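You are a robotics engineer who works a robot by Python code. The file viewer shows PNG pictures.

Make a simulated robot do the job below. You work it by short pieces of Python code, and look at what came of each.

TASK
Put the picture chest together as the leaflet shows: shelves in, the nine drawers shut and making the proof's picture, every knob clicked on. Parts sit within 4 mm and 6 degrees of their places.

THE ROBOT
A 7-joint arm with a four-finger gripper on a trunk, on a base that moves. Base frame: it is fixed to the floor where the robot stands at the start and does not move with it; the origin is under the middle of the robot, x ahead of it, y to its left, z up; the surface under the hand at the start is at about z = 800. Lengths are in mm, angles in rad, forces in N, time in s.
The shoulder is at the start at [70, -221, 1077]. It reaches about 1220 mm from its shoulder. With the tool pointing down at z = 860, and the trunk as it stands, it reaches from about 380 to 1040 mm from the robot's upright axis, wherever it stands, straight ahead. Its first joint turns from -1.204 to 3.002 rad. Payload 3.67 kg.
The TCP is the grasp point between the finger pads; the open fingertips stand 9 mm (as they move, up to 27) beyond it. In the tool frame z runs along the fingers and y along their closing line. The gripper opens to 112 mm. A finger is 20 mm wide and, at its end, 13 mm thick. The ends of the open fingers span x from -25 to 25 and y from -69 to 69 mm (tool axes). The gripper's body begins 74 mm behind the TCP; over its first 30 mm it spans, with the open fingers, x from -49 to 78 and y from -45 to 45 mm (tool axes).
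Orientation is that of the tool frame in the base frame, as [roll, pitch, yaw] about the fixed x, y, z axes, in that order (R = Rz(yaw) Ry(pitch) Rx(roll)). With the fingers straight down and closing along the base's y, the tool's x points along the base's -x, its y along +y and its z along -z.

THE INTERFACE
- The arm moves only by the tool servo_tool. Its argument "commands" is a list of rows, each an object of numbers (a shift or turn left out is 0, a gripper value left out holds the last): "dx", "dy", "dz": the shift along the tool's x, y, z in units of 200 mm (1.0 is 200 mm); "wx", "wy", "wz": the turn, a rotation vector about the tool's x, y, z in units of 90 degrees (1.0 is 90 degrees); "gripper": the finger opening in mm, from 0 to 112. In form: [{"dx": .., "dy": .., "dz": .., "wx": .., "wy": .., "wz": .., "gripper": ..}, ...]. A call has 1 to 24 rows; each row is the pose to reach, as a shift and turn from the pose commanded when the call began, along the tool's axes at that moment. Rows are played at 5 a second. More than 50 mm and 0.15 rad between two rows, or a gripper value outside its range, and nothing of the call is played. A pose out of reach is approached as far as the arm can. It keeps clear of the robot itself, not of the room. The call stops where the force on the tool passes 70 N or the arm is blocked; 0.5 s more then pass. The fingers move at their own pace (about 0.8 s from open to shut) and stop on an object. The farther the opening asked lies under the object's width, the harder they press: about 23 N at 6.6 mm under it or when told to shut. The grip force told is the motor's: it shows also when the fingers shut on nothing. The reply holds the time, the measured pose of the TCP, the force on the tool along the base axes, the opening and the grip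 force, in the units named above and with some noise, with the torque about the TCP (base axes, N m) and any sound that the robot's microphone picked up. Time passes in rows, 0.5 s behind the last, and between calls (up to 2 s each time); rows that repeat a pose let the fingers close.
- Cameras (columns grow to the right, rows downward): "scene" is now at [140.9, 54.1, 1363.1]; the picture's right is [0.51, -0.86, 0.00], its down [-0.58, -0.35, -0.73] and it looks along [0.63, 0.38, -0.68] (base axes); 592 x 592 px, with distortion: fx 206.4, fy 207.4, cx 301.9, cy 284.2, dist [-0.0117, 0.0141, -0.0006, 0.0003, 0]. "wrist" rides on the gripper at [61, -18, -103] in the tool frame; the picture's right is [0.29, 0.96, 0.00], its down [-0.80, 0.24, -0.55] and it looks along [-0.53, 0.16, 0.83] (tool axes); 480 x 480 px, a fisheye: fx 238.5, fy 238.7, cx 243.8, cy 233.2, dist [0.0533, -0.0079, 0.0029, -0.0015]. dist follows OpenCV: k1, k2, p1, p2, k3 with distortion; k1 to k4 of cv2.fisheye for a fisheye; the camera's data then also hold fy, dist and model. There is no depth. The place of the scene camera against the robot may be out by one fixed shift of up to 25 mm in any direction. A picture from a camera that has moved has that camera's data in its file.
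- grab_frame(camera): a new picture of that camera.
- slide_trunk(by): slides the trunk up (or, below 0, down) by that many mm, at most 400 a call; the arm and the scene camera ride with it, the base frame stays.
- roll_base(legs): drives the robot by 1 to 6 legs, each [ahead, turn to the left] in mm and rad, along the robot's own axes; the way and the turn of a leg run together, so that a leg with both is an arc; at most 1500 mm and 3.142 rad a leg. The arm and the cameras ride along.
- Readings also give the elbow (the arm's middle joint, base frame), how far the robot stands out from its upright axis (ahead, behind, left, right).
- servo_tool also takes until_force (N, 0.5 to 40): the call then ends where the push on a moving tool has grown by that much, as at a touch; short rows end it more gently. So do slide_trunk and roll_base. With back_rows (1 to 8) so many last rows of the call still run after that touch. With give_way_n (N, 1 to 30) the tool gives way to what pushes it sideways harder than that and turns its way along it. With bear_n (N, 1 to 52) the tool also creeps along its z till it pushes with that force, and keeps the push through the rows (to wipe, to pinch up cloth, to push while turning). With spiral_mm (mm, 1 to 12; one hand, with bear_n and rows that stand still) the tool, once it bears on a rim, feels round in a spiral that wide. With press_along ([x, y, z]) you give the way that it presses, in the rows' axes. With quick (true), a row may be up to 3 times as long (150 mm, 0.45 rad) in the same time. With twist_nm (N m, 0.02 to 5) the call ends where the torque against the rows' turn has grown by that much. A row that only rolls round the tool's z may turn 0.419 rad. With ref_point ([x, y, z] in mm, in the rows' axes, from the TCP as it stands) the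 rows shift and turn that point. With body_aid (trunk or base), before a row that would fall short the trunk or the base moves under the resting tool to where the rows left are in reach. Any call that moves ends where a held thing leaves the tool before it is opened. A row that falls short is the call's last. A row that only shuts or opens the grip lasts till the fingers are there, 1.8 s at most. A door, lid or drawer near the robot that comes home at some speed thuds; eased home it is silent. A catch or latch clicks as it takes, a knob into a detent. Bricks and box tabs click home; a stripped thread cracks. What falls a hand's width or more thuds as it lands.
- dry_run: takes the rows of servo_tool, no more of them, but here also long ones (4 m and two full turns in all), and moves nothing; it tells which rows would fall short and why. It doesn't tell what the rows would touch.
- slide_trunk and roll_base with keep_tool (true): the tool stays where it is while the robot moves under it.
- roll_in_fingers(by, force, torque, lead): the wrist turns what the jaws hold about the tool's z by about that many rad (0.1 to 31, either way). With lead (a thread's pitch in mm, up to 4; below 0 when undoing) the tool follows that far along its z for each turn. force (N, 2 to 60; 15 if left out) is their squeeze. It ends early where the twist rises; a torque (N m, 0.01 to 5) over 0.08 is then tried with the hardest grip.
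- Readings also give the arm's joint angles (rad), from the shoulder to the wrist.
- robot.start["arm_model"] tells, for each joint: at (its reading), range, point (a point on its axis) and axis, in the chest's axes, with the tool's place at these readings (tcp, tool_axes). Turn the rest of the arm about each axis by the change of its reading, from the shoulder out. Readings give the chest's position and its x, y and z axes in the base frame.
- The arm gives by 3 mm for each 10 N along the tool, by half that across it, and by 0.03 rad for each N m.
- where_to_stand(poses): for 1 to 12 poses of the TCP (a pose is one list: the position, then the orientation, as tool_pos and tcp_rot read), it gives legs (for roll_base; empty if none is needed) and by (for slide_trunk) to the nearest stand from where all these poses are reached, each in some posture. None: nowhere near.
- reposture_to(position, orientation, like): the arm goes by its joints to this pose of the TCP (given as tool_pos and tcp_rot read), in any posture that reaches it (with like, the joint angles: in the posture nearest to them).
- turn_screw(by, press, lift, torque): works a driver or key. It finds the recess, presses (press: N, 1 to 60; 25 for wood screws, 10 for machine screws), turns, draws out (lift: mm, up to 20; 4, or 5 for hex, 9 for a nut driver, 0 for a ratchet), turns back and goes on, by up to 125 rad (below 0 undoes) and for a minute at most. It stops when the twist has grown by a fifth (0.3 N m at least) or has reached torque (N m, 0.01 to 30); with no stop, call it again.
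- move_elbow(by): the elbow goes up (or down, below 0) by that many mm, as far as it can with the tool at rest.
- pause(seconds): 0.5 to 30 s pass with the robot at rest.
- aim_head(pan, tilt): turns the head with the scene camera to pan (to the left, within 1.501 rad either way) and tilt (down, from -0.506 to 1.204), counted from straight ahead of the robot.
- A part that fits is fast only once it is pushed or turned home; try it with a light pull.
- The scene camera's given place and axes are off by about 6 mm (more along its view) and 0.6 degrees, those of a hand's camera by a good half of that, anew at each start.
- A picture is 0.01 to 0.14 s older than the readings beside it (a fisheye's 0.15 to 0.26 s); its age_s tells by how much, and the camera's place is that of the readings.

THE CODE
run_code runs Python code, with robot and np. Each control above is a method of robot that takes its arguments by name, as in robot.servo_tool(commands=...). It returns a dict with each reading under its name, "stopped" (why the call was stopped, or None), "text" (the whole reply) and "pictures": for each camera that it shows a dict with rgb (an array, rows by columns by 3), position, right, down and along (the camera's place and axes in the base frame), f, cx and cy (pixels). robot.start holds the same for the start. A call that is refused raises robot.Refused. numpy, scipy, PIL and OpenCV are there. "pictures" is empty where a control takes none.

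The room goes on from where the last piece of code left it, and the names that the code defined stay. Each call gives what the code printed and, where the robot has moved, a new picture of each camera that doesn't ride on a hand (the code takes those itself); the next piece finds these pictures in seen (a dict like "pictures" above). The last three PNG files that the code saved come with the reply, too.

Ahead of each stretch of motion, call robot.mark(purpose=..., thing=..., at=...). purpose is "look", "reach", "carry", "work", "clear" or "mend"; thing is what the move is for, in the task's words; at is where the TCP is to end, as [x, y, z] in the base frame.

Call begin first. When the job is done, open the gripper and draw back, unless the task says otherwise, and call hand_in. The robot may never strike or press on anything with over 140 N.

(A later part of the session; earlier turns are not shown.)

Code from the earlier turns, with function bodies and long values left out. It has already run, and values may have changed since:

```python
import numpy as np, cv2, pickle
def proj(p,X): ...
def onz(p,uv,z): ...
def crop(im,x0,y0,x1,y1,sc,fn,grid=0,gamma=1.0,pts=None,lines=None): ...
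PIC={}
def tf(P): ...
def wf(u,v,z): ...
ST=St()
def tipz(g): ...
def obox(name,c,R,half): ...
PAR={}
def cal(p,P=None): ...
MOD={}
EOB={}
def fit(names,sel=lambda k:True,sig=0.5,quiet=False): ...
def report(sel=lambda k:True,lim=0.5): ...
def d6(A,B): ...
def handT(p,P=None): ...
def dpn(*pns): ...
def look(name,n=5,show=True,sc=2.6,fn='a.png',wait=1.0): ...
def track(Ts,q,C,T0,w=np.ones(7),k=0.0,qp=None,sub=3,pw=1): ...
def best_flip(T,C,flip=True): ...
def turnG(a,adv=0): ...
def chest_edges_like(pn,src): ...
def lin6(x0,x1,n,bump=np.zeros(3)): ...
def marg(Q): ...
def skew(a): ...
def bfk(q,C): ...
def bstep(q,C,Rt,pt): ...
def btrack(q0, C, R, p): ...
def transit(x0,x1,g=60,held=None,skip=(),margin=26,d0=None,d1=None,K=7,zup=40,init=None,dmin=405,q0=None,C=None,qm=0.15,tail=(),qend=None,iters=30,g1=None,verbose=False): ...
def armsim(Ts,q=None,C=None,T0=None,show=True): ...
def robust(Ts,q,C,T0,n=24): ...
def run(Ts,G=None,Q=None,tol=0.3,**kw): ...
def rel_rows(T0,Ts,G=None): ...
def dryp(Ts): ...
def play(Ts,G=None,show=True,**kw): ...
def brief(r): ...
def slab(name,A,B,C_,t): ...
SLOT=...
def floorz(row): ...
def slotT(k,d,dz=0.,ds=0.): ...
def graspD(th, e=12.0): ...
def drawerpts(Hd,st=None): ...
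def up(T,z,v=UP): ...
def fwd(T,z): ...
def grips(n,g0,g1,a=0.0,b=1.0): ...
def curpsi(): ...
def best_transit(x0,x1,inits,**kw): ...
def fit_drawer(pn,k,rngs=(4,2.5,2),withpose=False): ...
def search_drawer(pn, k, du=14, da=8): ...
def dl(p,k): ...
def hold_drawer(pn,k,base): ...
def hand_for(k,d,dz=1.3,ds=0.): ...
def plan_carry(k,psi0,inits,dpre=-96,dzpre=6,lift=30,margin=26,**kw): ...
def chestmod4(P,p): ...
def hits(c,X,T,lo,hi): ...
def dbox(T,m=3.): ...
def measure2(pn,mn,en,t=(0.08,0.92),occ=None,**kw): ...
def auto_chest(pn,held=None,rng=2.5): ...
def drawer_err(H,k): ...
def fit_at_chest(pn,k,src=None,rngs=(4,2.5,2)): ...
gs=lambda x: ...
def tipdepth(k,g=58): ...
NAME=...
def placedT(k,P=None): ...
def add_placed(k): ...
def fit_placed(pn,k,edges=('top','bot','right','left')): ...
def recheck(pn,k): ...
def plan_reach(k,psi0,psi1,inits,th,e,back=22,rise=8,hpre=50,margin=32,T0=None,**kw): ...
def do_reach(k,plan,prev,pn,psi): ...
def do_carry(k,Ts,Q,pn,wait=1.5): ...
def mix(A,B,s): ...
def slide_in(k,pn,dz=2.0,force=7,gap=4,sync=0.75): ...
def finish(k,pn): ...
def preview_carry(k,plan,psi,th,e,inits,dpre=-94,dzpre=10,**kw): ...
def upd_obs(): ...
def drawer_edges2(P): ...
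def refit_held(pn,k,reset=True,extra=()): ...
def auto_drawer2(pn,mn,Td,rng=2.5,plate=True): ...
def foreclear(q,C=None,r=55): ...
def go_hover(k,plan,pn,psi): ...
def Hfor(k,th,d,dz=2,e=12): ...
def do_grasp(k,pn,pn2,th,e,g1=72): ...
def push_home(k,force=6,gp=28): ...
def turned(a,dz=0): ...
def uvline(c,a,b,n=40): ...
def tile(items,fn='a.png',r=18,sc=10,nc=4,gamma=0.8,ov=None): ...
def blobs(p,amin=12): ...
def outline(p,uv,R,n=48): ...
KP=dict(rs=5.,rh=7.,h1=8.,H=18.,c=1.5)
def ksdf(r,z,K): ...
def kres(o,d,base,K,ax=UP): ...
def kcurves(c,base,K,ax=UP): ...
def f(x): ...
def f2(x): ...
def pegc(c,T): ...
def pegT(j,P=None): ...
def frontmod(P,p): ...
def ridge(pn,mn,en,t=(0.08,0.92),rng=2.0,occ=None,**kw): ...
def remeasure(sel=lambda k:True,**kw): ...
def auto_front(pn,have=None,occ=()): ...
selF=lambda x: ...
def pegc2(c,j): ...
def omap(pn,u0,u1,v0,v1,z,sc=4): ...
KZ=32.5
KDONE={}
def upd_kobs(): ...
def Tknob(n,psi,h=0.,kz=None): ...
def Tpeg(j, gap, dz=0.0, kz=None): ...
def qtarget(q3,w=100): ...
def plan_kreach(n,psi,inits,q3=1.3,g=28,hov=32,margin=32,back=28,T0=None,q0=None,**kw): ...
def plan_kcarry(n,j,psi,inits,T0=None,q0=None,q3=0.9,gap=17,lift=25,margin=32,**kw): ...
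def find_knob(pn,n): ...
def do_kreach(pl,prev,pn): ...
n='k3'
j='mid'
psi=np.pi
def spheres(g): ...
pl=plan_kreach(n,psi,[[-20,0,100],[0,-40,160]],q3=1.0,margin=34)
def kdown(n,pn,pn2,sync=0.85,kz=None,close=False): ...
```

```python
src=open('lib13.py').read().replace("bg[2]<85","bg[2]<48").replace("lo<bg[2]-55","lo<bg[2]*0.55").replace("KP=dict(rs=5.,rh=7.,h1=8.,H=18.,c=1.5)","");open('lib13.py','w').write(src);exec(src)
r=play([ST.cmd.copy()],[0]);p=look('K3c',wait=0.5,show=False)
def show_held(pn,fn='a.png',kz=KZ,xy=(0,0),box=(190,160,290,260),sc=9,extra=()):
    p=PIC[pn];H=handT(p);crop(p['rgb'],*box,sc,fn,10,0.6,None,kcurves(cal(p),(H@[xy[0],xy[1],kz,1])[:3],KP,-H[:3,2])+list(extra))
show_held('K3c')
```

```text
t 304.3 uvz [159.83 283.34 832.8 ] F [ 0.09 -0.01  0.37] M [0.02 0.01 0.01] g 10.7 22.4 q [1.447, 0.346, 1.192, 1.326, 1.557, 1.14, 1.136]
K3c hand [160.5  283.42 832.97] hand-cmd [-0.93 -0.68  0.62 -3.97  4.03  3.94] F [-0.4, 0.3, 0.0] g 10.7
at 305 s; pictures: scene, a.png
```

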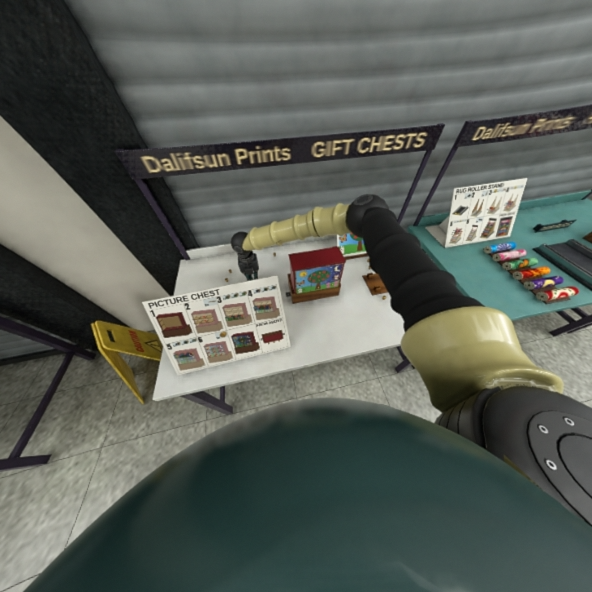

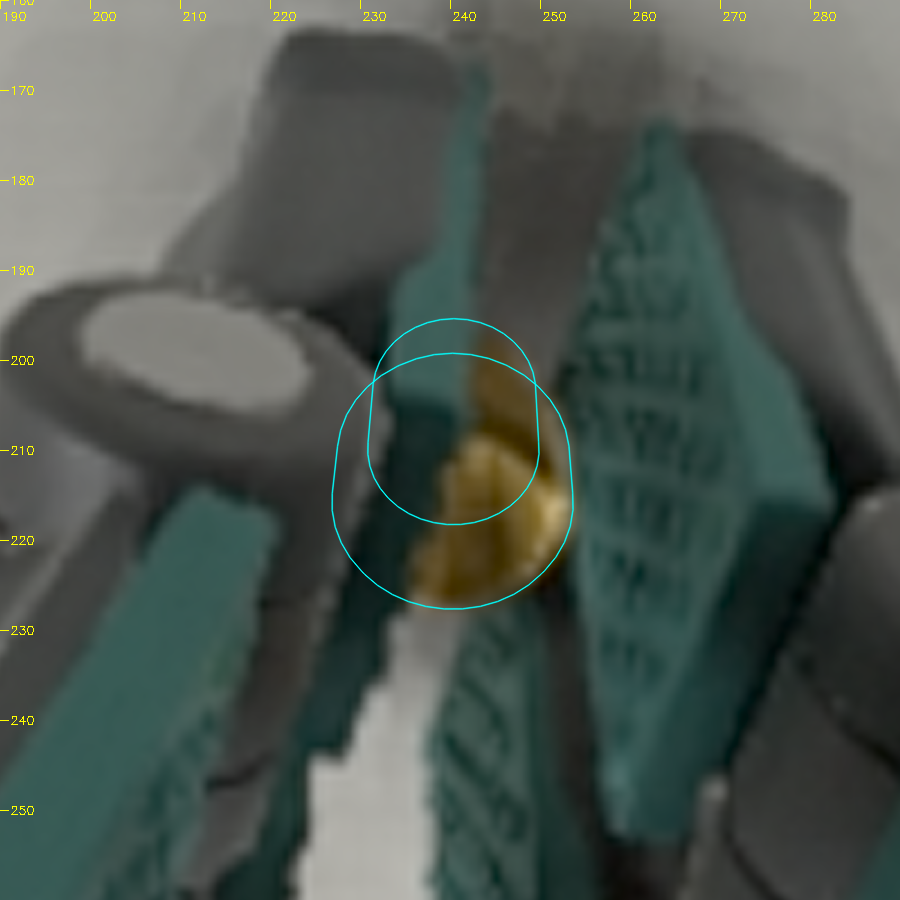

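```python
src='''
def knob_occ(p): return [(pegT(j),[-10,-10,0],[10,10,19]) for j in KDONE.values()]+[(handT(p),[-10,-10,12],[10,10,36])]
def fit_front(pn,rngs=(3.5,2.2,2)):
    p=PIC[pn];sel=lambda x:x[0]==pn
    for rg in rngs:
        auto_front(pn,occ=knob_occ(p));remeasure(sel,rng=rg);fit(dpn(pn),sel,quiet=rg!=rngs[-1])
    report(sel,0.6)
def knob_err(H,j,kz=KZ):
    D=np.linalg.inv(pegT(j))@H;f=(D@[0,0,kz,1])[:3];return dict(right=round(f[0],2),up=round(f[1],2),gap=round(f[2],2),tilt=np.round(D[:2,2]*1000,1).tolist())
def show_front(pn,j,box=(90,100,400,340),sc=4.4,held=True):
    p=PIC[pn];c=cal(p);H=handT(p);L=[]
    for mn in('front','chest'):
        for en,e in MOD[mn](PAR,p).items():
            if (pn,mn,en) in EOB:L.append(proj(c,e[0]+np.linspace(0,1,20)[:,None]*(e[1]-e[0])))
    for i in SLOT:
        T=pegT(i);L+=kcurves(c,T[:3,3],KP,T[:3,2]) if i in KDONE.values() else pegc(c,T)[:1]
    if held:L+=kcurves(c,(H@[0,0,KZ,1])[:3],KP,-H[:3,2])
    crop(p['rgb'],*box,sc,'a.png',10,0.7,None,L)
def do_kcarry(cp,j,pn):
    robot.mark(purpose='carry',thing='knob',at=cp['Ts'][-1][:3,3].tolist())
    if not run(cp['Ts'],None,cp['Q']):return False
    ST.psi=np.pi;p=look(pn,wait=1.5,show=False);fit_front(pn);print('  fitted hand - cmd',d6(ST.cmd,handT(p)),knob_err(handT(p),j));show_front(pn,j);return True
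'''
open('lib16.py','w').write(src);exec(src)
cp=plan_kcarry(n,j,psi,[[-60,0,100],[-20,-40,150]],q3=0.75,margin=34)
if cp['ok']:do_kcarry(cp,j,'K3d');show_held('K3d','b.png')
```

```text
cost 5999
21 []
 sim margins [1.22 0.75 1.37 0.05 1.3  0.14 0.84] end [ 1.38  0.91  0.72  2.3  -0.73  1.8   2.16] elbow [-188. -369. 1240.] forearm (44, 'chest') maxdq 0.22 smin 0.61 q2max 0.91
 robust (np.float64(0.03), array([1.19, 0.72, 1.36, 0.01, 1.29, 0.08, 0.82]))
  every row is in reach
 path [[151.0, 268.0, 911.0], [117.0, 217.0, 1012.0], [80.0, 168.0, 1087.0], [29.0, 129.0, 1120.0], [-48.0, 81.0, 1084.0], [-78.0, 21.0, 979.0], [-54.0, 11.0, 956.0]]
t 309.3 uvz [-53.23  10.57 957.4 ] F [ 0.45 -1.02  0.1 ] M [ 0.02  0.01 -0.02] g 10.7 23.1 q [1.33, 0.953, 0.787, 2.311, -0.754, 1.761, 2.119]
K3d hand [-54.19  10.02 957.41] hand-cmd [-0.01 -1.12  1.36 -3.66  3.24  6.88] F [0.2, 0.0, -0.6] g 10.7
K3drx=0.27(0.89) K3dry=-0.05(0.86) K3drz=0.00(0.71) K3dtx=-0.93(0.08) K3dty=-0.11(0.08) K3dtz=0.31(0.09) | rms 0.14
    ('K3d', 'front', 'l0') 26 mean -0.44 sd 0.42
    ('K3d', 'front', 'gh02') 6 mean 0.55 sd 0.58
    ('K3d', 'front', 'r1') 30 mean 0.49 sd 0.66
    ('K3d', 'front', 'r2') 35 mean -0.62 sd 0.40
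  fitted hand - cmd [ 0.29 -1.    0.43 -3.66  3.29  7.15] {'right': np.float64(0.77), 'up': np.float64(1.12), 'gap': np.float64(16.72), 'tilt': [-7.1, -3.3]}
at 311 s; pictures: scene, a.png, b.png
```

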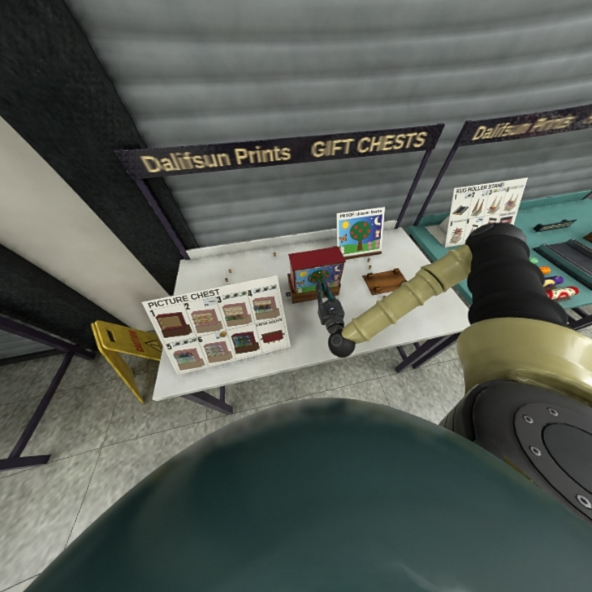

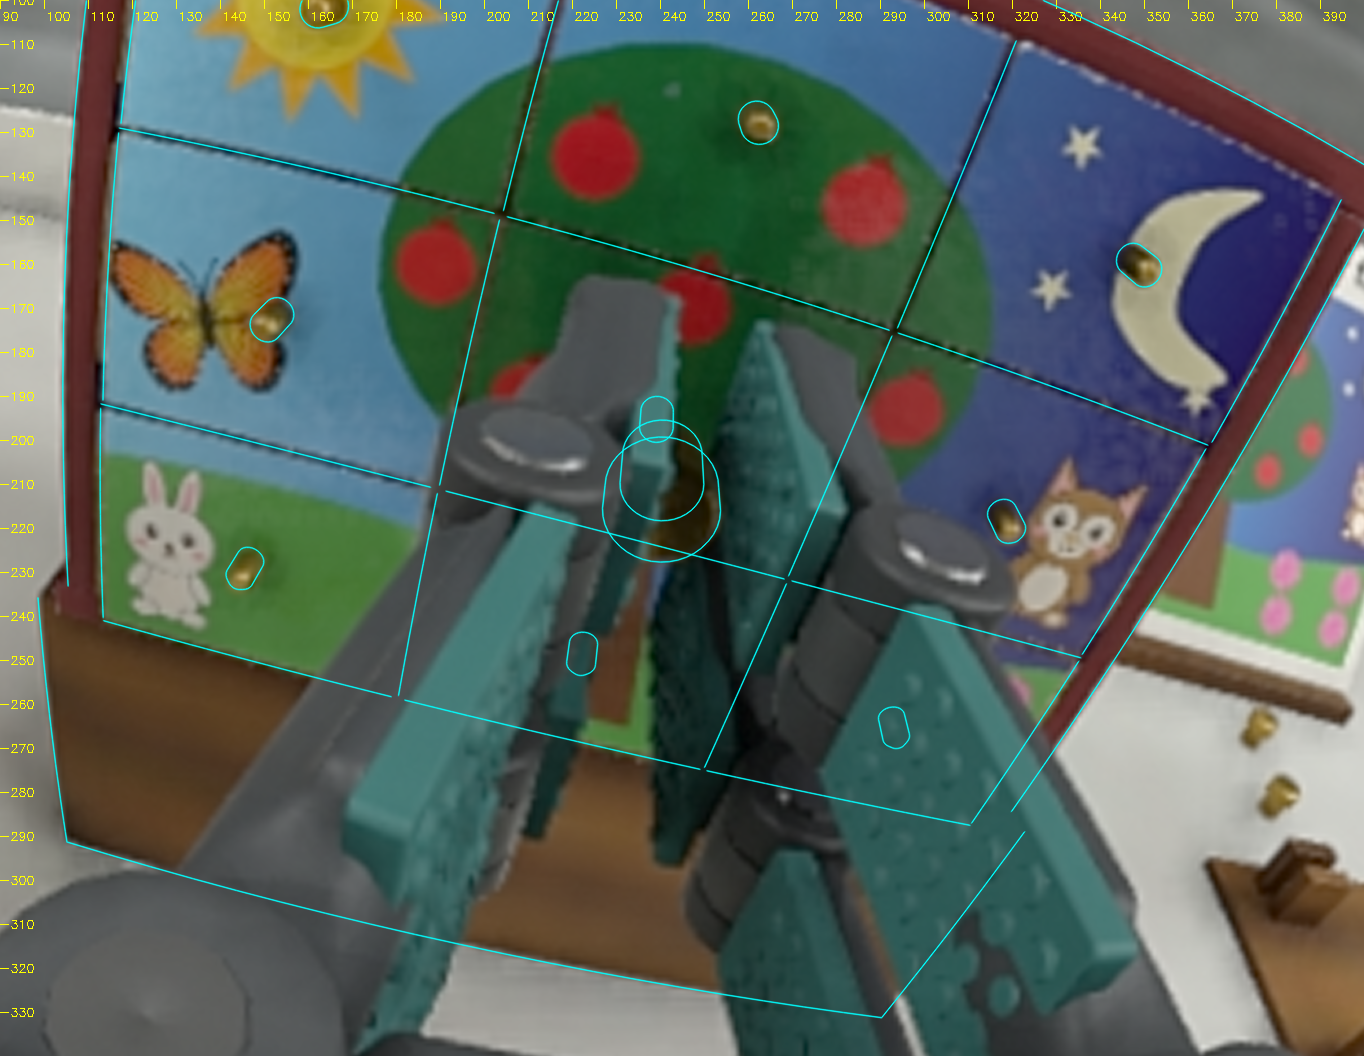

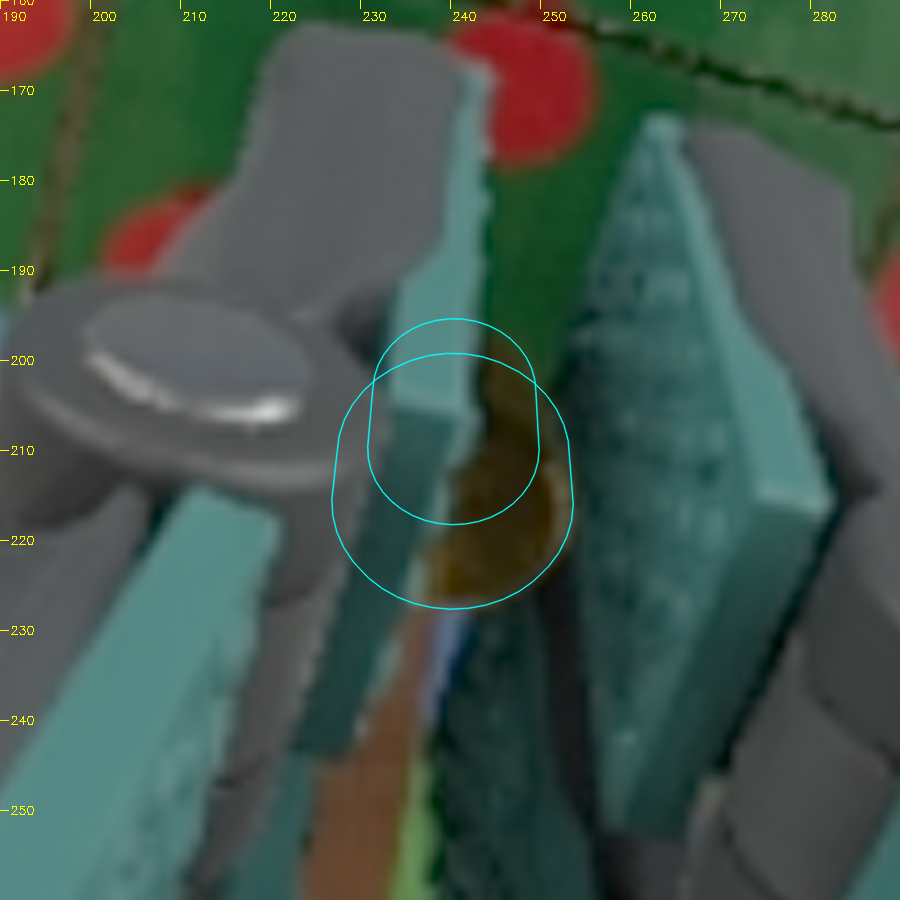

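```python
def kpress(j,pn,pn2,force=18,dz=0.25,sync=0.95,end=-8):
    ST.cmd=mix(ST.cmd,handT(PIC[pn]),sync)
    robot.mark(purpose='work',thing='knob',at=Tpeg(j,0)[:3,3].tolist())
    Ts=[Tpeg(j,g_,dz) for g_ in[12.5]+list(np.arange(9,end-.1,-2.2))]
    r=play(Ts,until_force=force);p=look(pn2,wait=0.5,show=False);fit_front(pn2);print('  ',knob_err(handT(p),j));return r
r=kpress(j,'K3d','K3e');print(r['text']);show_front('K3e',j);show_held('K3e','b.png')
```

```text
t 312.8 uvz [-36.14  11.65 955.5 ] F [-13.    -1.46   0.4 ] M [ 0.04 -0.02 -0.02] g 10.0 22.3 q [1.34, 0.946, 0.805, 2.281, -0.723, 1.738, 2.131]
    heard : snap
K3e hand [-36.42  11.57 955.68] hand-cmd [-5.63  0.25  0.18 -2.64  3.98 -2.88] F [-9.1, -9.0, 0.5] g 10.0
K3erx=0.97(0.79) K3ery=-0.10(0.79) K3erz=-0.70(0.63) K3etx=-0.50(0.07) K3ety=0.23(0.07) K3etz=0.41(0.07) | rms 0.15
    ('K3e', 'front', 'gv11') 3 mean -0.61 sd 0.21
    ('K3e', 'chest', 'topF') 3 mean 0.64 sd 0.08
   {'right': np.float64(0.01), 'up': np.float64(-0.2), 'gap': np.float64(-1.18), 'tilt': [1.9, -4.1]}
clock: 312.8
tool_pos: [449.7, 260.0, 955.5]
tcp_rot: [2.511, -1.566, 1.325]
force: [-9.1, -9.4, 0.4]
moment: [0.05, 0.01, -0.02]
grip_width: 10.0
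grip_force: 22.3
joint angles: [1.34, 0.946, 0.805, 2.281, -0.723, 1.738, 2.131]
elbow: [573.0, -148.4, 1233.1]
joints allow a turn about the tool's z of: [1.047, -5.585]
trunk travel left (down, up): [-779.0, 61.0]
robot x, y, heading: [-148.6, -0.8, 0.822]
stands out: [625.0, 280.0, 300.0, 720.0]
chest position: [-146.8, -0.4, 1331.4]
chest axes: [[0.6795, 0.7337, 0.0009], [-0.7337, 0.6795, 0.0004], [-0.0003, -0.0009, 1.0]]
head pan, tilt: [-0.349, 0.901]
heard: snap
at 313 s; pictures: scene, a.png, b.png
```

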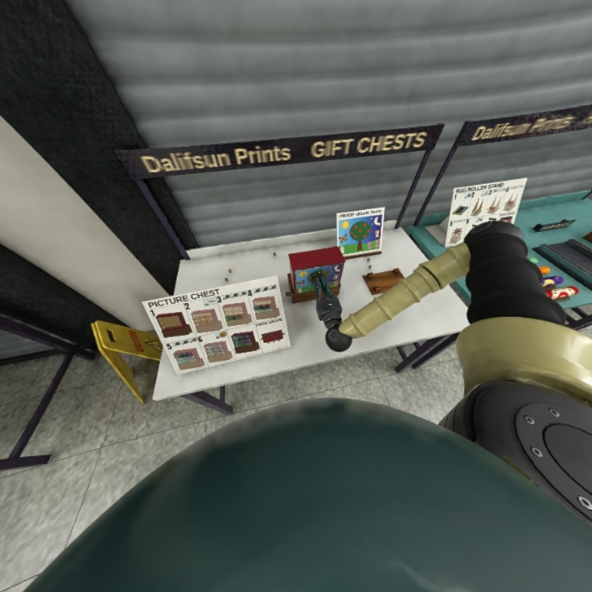

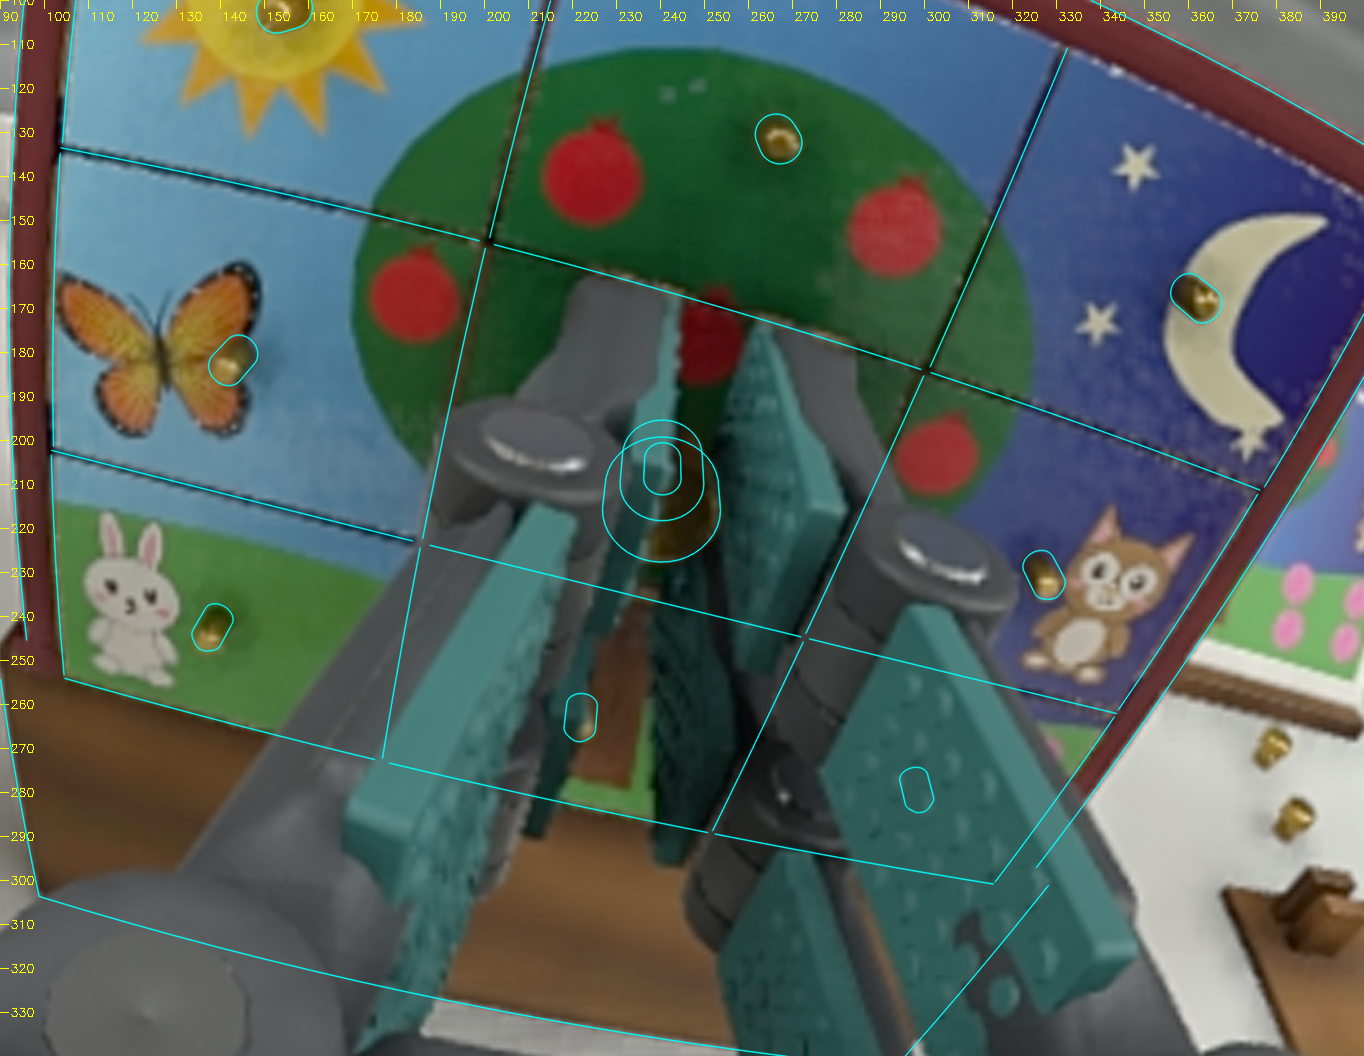

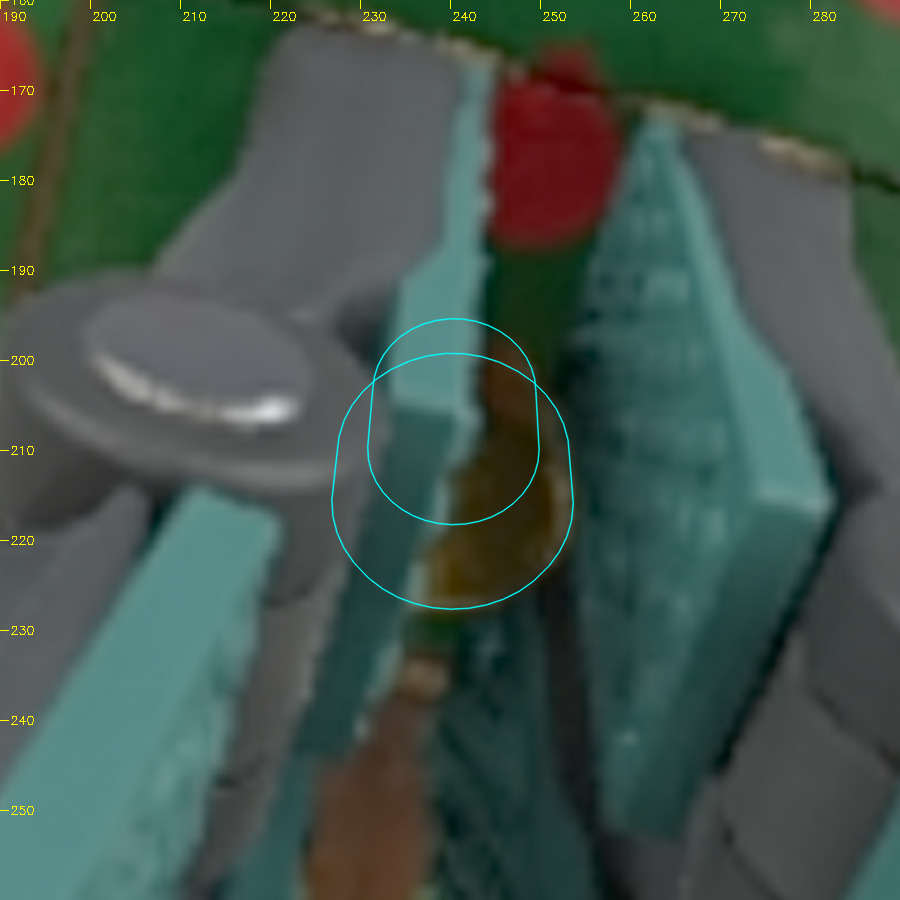

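```python
def kpull(j,pn,gap=3.5,dz=0.25):
    robot.mark(purpose='work',thing='knob',at=Tpeg(j,gap)[:3,3].tolist())
    r=play([Tpeg(j,-1,dz),Tpeg(j,gap,dz)]);p=look(pn,wait=0.5,show=False);return r
r=kpull(j,'K3f');fit_front('K3f');print(knob_err(handT(PIC['K3f']),j))
tile([(pn,(250,205)) for pn in('K3e','K3f')],'a.png',r=70,sc=5,nc=2,gamma=0.6)
```

```text
t 314.1 uvz [-40.1   12.19 955.8 ] F [-0.01 -0.64  1.1 ] M [-0.01 -0.07 -0.03] g 10.0 22.4 q [1.335, 0.944, 0.801, 2.288, -0.731, 1.752, 2.128]
K3f hand [-40.49  12.06 955.39] hand-cmd [ 0.2   0.81 -0.11 -1.78  0.2  -4.19] F [0.9, -0.2, 0.9] g 10.0
K3frx=1.73(0.82) K3fry=-0.98(0.82) K3frz=-0.68(0.66) K3ftx=-0.43(0.08) K3fty=0.17(0.07) K3ftz=0.33(0.08) | rms 0.15
    ('K3f', 'front', 'l1') 36 mean -0.26 sd 0.56
    ('K3f', 'front', 'gh11') 18 mean 1.97 sd 0.10
{'right': np.float64(-0.56), 'up': np.float64(-0.33), 'gap': np.float64(2.97), 'tilt': [2.5, -1.2]}
at 315 s; pictures: scene, a.png
```

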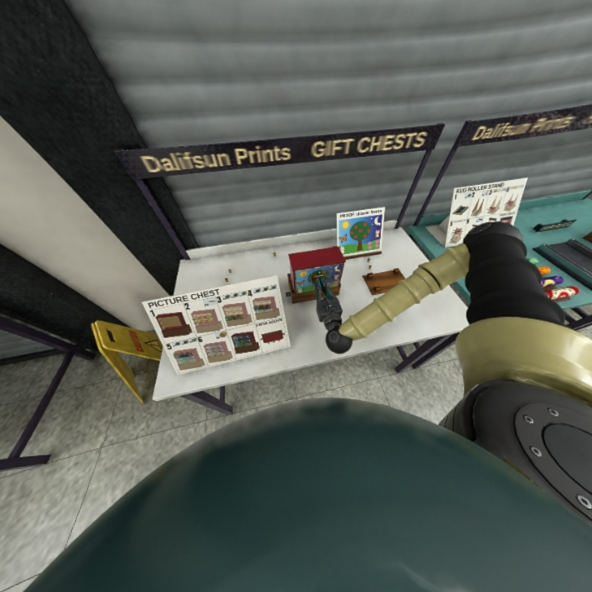

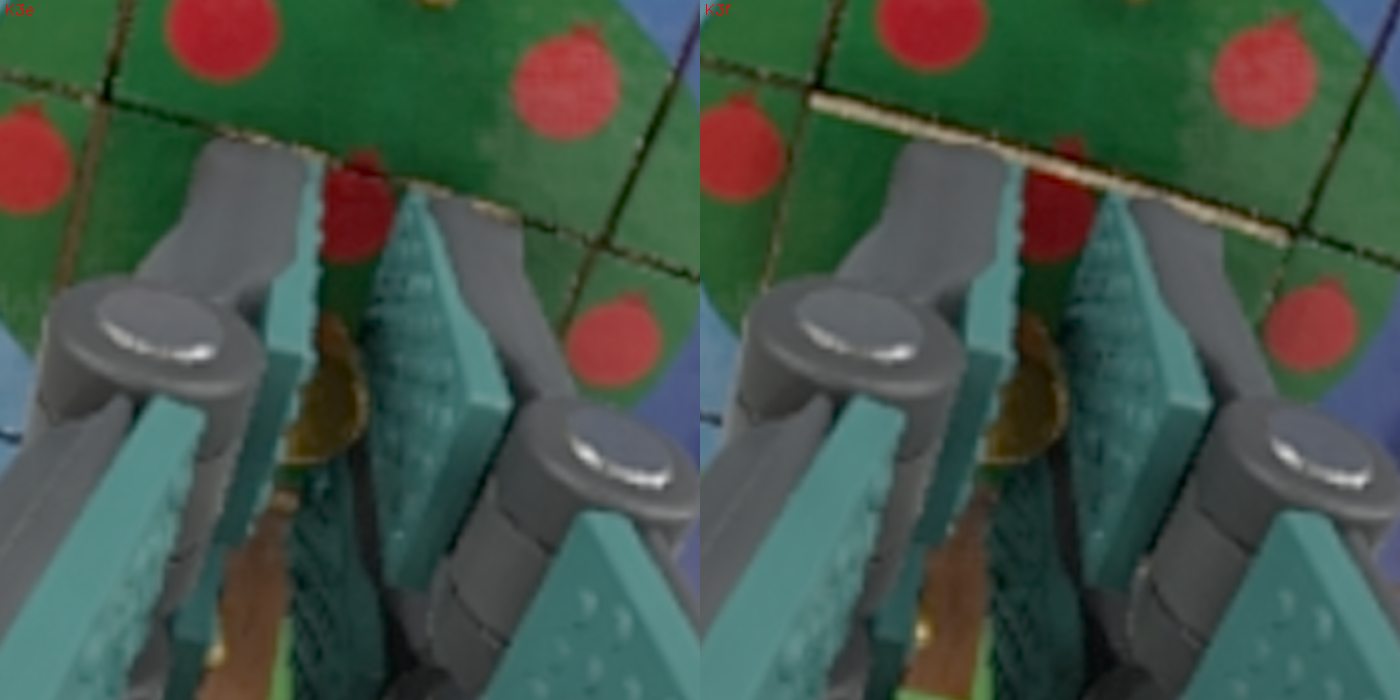

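```python
def kshut(n,j,pn,dz=0.25,g=28):
    robot.mark(purpose='work',thing=NAME[j],at=Tpeg(j,-1)[:3,3].tolist())
    r=play([Tpeg(j,0.5,dz),Tpeg(j,-2.6,dz)])
    robot.mark(purpose='clear',thing='knob',at=Tpeg(j,-1)[:3,3].tolist())
    r=play([ST.cmd.copy()],[g],show=False);KDONE[n]=j;p=look(pn,wait=0.5,show=False);fit_front(pn)
    ST.cmd=mix(ST.cmd,handT(p),0.7);T=pegT(j);c=cal(p);uv=proj(c,(T@[0,0,9,1])[:3])
    tile([(pn,uv)],'b.png',r=50,sc=7,nc=1,gamma=0.6,ov=lambda i,pn:[(L,(0,255,255)) for L in kcurves(c,T[:3,3],KP,T[:3,2])])
kshut(n,j,'K3g');show_front('K3g',j,held=False)
```

```text
t 315.4 uvz [-36.95  11.93 955.3 ] F [-6.22 -1.1   3.4 ] M [-0.02 -0.04  0.04] g 10.0 22.2 q [1.337, 0.942, 0.805, 2.279, -0.726, 1.745, 2.131]
K3g hand [-37.22  11.57 955.37] hand-cmd [-2.63  0.28 -0.13 -1.08 -0.21 -3.45] F [0.8, -0.1, -0.6] g 28.0
K3grx=0.65(0.85) K3gry=-1.03(0.80) K3grz=-0.79(0.69) K3gtx=-0.84(0.07) K3gty=-0.30(0.08) K3gtz=1.27(0.08) | rms 0.15
    ('K3g', 'front', 'l1') 37 mean -0.38 sd 0.48
at 317 s; pictures: scene, b.png, a.png
```

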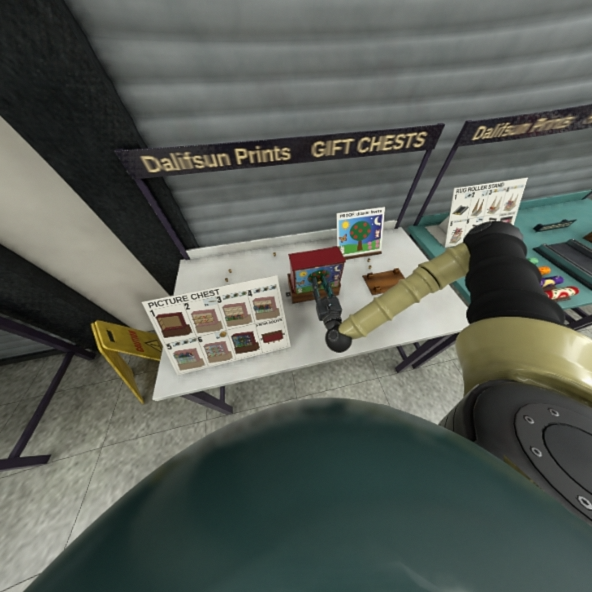

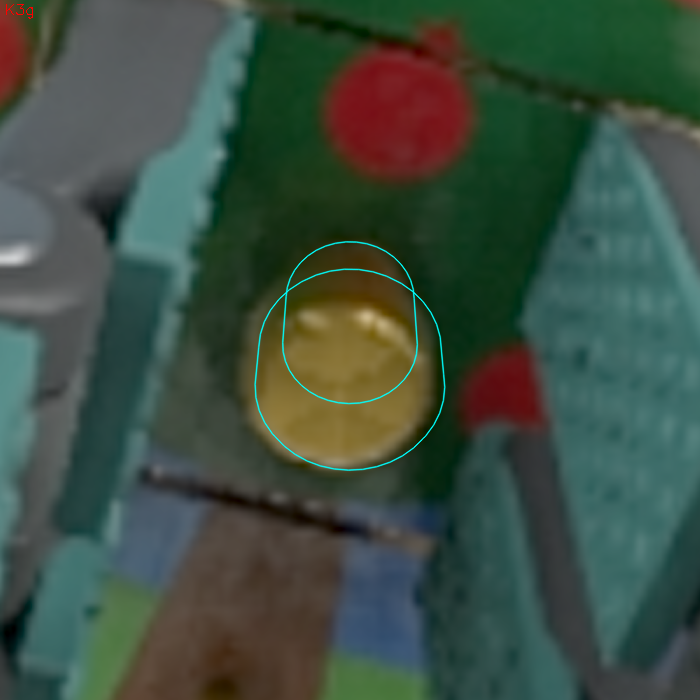

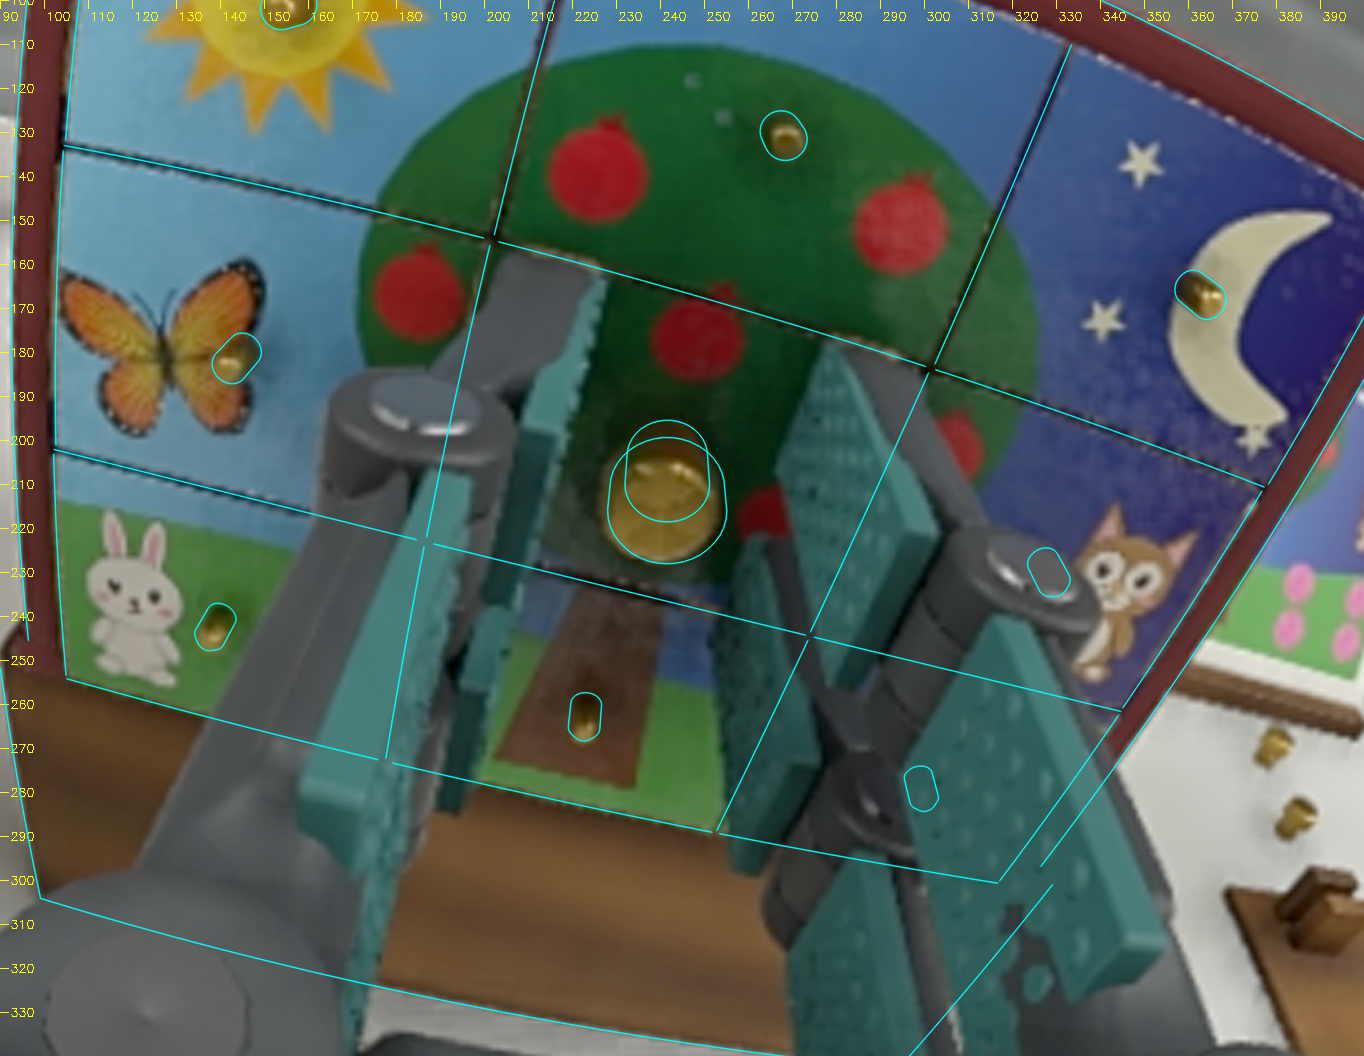

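```python
ST.cmd=mix(ST.cmd,handT(PIC['K3g']),0.85)
slab('leafprop',wf(-44,170,1066),wf(-62,598,1068),wf(-12,171,800),4) if False else None
PL={}
for n,ps_ in(('k7',180),('k8',180)):
    print('==',n,ps_);PL[n]=plan_kreach(n,np.radians(ps_),[[-20,0,100],[20,-40,160]],q3=0.9,margin=34)
```

```text
== k7 180
 cost 6130
19 []
 sim margins [1.22 0.88 1.41 0.05 1.36 0.16 0.89] end [1.53 0.48 1.13 1.65 1.5  1.12 1.33] elbow [ -63. -164. 1297.] forearm (52, 'chest') maxdq 0.21 smin 0.62 q2max 0.95
 robust (np.float64(0.02), array([1.18, 0.85, 1.36, 0.01, 1.31, 0.14, 0.87]))
  every row is in reach
 at grasp [] [(27, 'chest')] [1.5  0.46 1.12 1.61 1.47 1.09 1.32]
 path [[-70.0, 58.0, 1049.0], [6.0, 110.0, 1116.0], [59.0, 148.0, 1109.0], [79.0, 188.0, 1062.0], [82.0, 223.0, 983.0], [76.0, 245.0, 877.0]]
== k8 180
 cost 7379
19 [(11.4, 'body', 'leafprop', 17), (20.3, 'tips', 'leafprop', 17), (23.6, 'links', 'leafprop', 17)]
 sim margins [1.24 0.65 1.38 0.05 1.34 0.18 0.89] end [1.5  0.25 1.17 1.52 1.52 1.16 1.43] elbow [ -45.  -45. 1281.] forearm (29, 'leafprop') maxdq 0.21 smin 0.62 q2max 0.95
 robust (np.float64(0.03), array([1.2 , 0.62, 1.33, 0.01, 1.29, 0.15, 0.87]))
  every row is in reach
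 at grasp [(6.4, 'body', 'leafprop', 0), (15.3, 'tips', 'leafprop', 0), (18.6, 'links', 'leafprop', 0), (23.7, 'wrist', 'leafprop', 0)] [(17, 'leafprop')] [1.47 0.23 1.16 1.49 1.5  1.13 1.43]
 path [[-69.0, 62.0, 1051.0], [6.0, 122.0, 1121.0], [61.0, 175.0, 1108.0], [87.0, 245.0, 1054.0], [83.0, 325.0, 974.0], [54.0, 383.0, 877.0]]
at 317 s; pictures: scene
```

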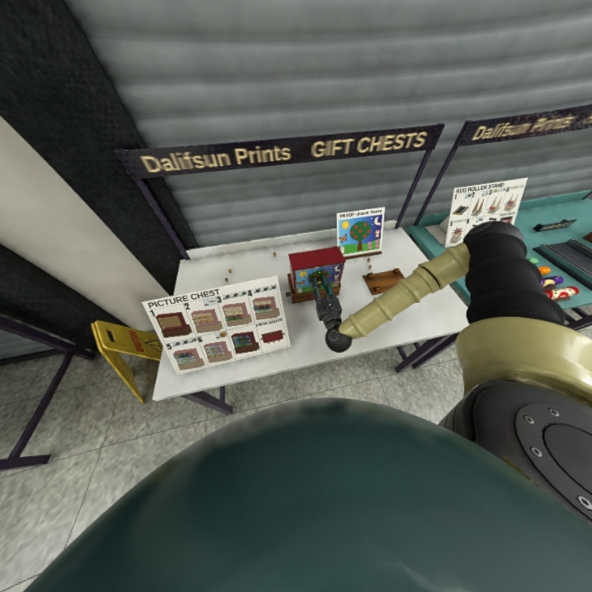

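```python
def ovl(pn,box,sc,fn):
    c=cal(PIC[pn]);L=[]
    for v in(170,385,598):L.append(uvline(c,(-44-(v-170)*0.042,v,800),(-44-(v-170)*0.042,v,1067)))
    L.append(uvline(c,(-43,169,1068),(-62,598,1068)))
    crop(PIC[pn]['rgb'],*box,sc,fn,10,0.9,None,L)
ovl('o1',(120,220,440,380),4,'a.png');ovl('mo1',(340,220,480,420),5,'b.png');ovl('K3a',(0,120,260,420),4,'c.png')
print(tf(onz(cal(PIC['o1']),np.array([190,242.]),802)),tf(onz(cal(PIC['mo1']),np.array([427,287.]),802)))
```

```text
[-28.41 508.64 802.  ] [-20.7  254.73 802.  ]
at 317 s; pictures: a.png, b.png, c.png
```

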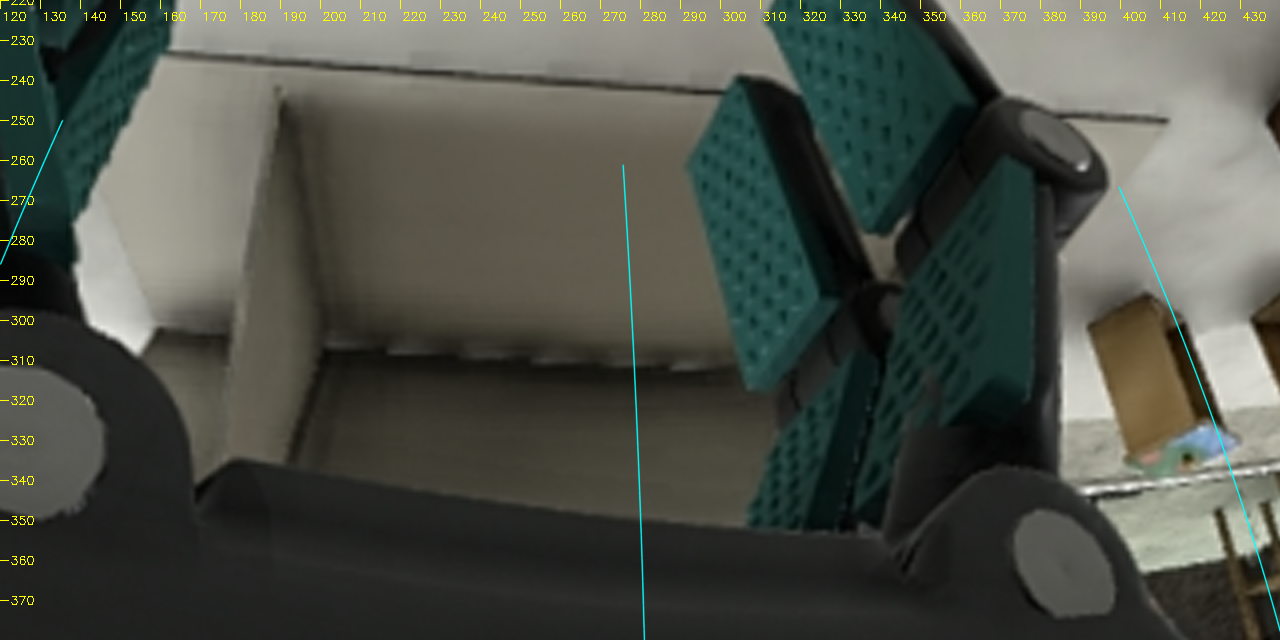

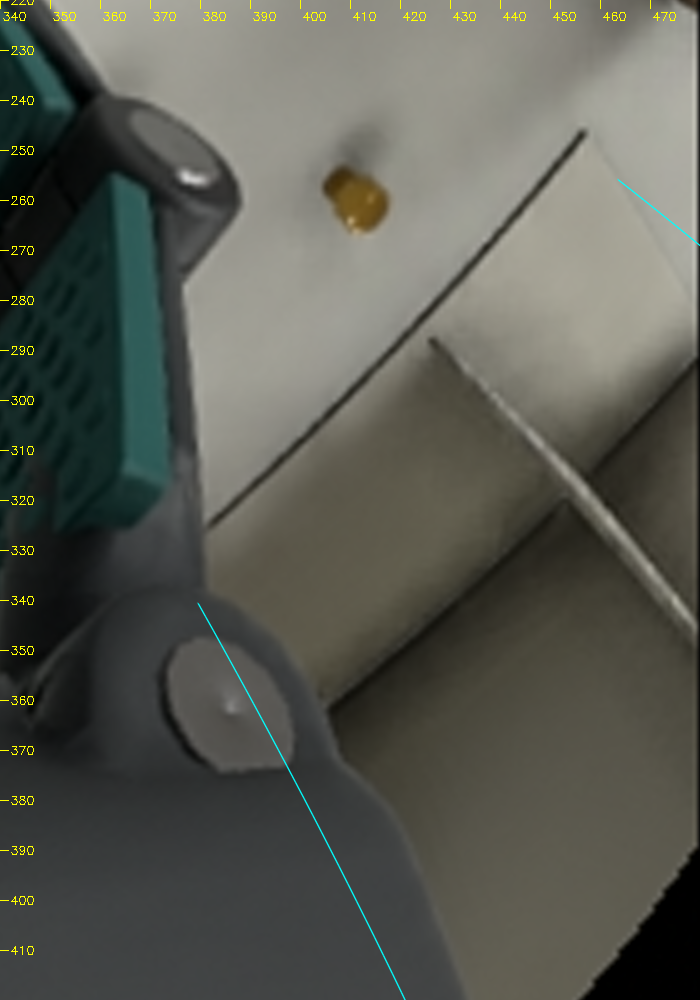

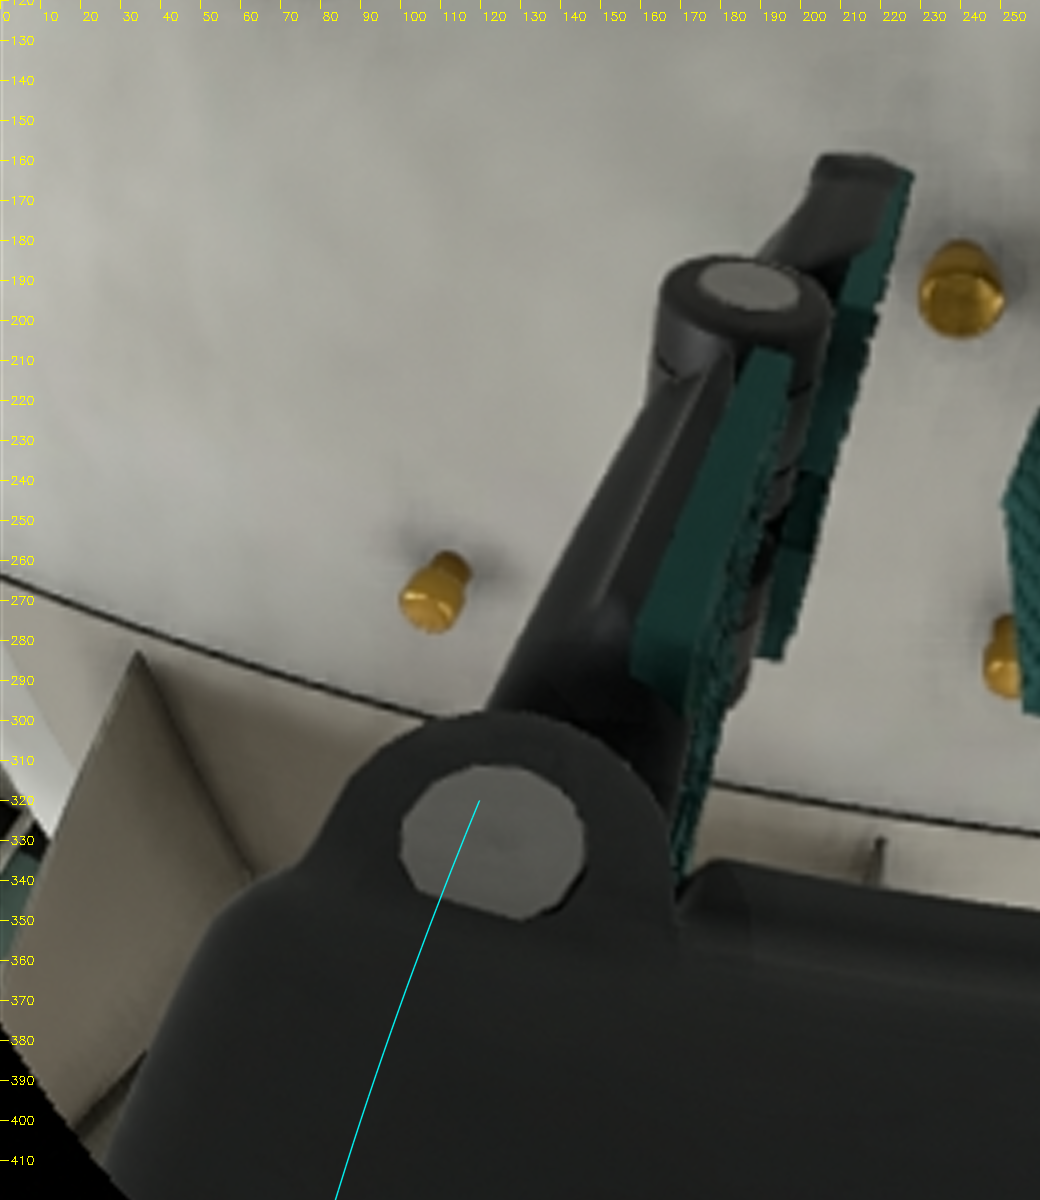

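```python
A_,B_,C_=wf(-43,169,1068),wf(-61,598,1068),wf(-17,170,800)
e1=(B_-A_)/np.linalg.norm(B_-A_);e2=C_-A_;e2-=e1*(e1@e2);L2=np.linalg.norm(e2);e2/=L2
obox('leafprop',(A_+B_)/2+e2*L2/2,np.array([e1,e2,np.cross(e1,e2)]).T,[215,L2/2,4])
n='k8';j='butterfly';psi=np.pi
pl=plan_kreach(n,psi,[[-20,0,100],[20,-40,160]],q3=0.9,margin=34)
plan_kcarry(n,j,psi,[[-60,0,100],[-20,-40,150]],T0=pl['Tg'],q0=pl['qg'],q3=0.75,margin=34);
```

```text
cost 7096
19 []
 sim margins [1.22 0.65 1.38 0.05 1.34 0.18 0.89] end [1.5  0.25 1.18 1.52 1.52 1.16 1.43] elbow [ -45.  -45. 1280.] forearm (40, 'leafprop') maxdq 0.21 smin 0.63 q2max 0.95
 robust (np.float64(0.03), array([1.18, 0.62, 1.33, 0.01, 1.29, 0.15, 0.87]))
  every row is in reach
 at grasp [] [(25, 'leafprop')] [1.46 0.23 1.16 1.49 1.5  1.13 1.42]
 path [[-69.0, 61.0, 1051.0], [7.0, 119.0, 1121.0], [59.0, 173.0, 1110.0], [79.0, 245.0, 1059.0], [71.0, 326.0, 977.0], [53.0, 383.0, 877.0]]
 cost 6771
21 []
 sim margins [1.21 0.64 1.39 0.05 1.36 0.12 0.91] end [ 1.28  0.82  0.87  2.29 -0.69  1.85  2.07] elbow [-166. -331. 1199.] forearm (25, 'leafprop') maxdq 0.21 smin 0.61 q2max 0.92
 robust (np.float64(0.02), array([1.19, 0.61, 1.38, 0.01, 1.34, 0.07, 0.89]))
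  
 path [[61.0, 362.0, 911.0], [80.0, 288.0, 1015.0], [74.0, 212.0, 1087.0], [39.0, 153.0, 1123.0], [-37.0, 106.0, 1096.0], [-79.0, 76.0, 982.0], [-55.0, 71.0, 956.0]]
at 317 s; pictures: scene
```

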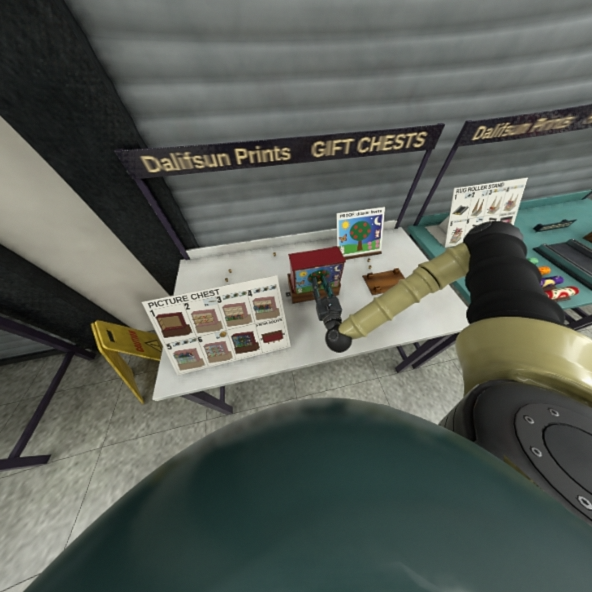

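```python
def hover_check(pl):
    qg=armsim([up(pl['Tg'],16),pl['Tg']],show=False)[-1];print('forearm now',foreclear(np.array(ST.r['joint angles'])),'at grasp',foreclear(qg))
do_kreach(pl,'knob','K8a');hover_check(pl)
```

```text
t 322.3 uvz [ 54.03 384.69 866.2 ] F [ 0.28  0.03 -0.1 ] M [ 0.03 -0.01  0.03] g 28.0 0.1 q [1.508, 0.248, 1.178, 1.522, 1.522, 1.159, 1.438]
K8a hand [ 54.33 384.17 866.35] hand-cmd [ 2.07 -0.48  2.    0.91 -6.25 -5.44] F [0.7, -0.9, 0.7] g 28.0
k8 shift [ 0.16 -0.51] pts 64 rms 0.40 in tool [-2.33  0.11 66.49]
forearm now [(42, 'leafprop')] at grasp [(26, 'leafprop')]
at 323 s; pictures: scene, a.png
```

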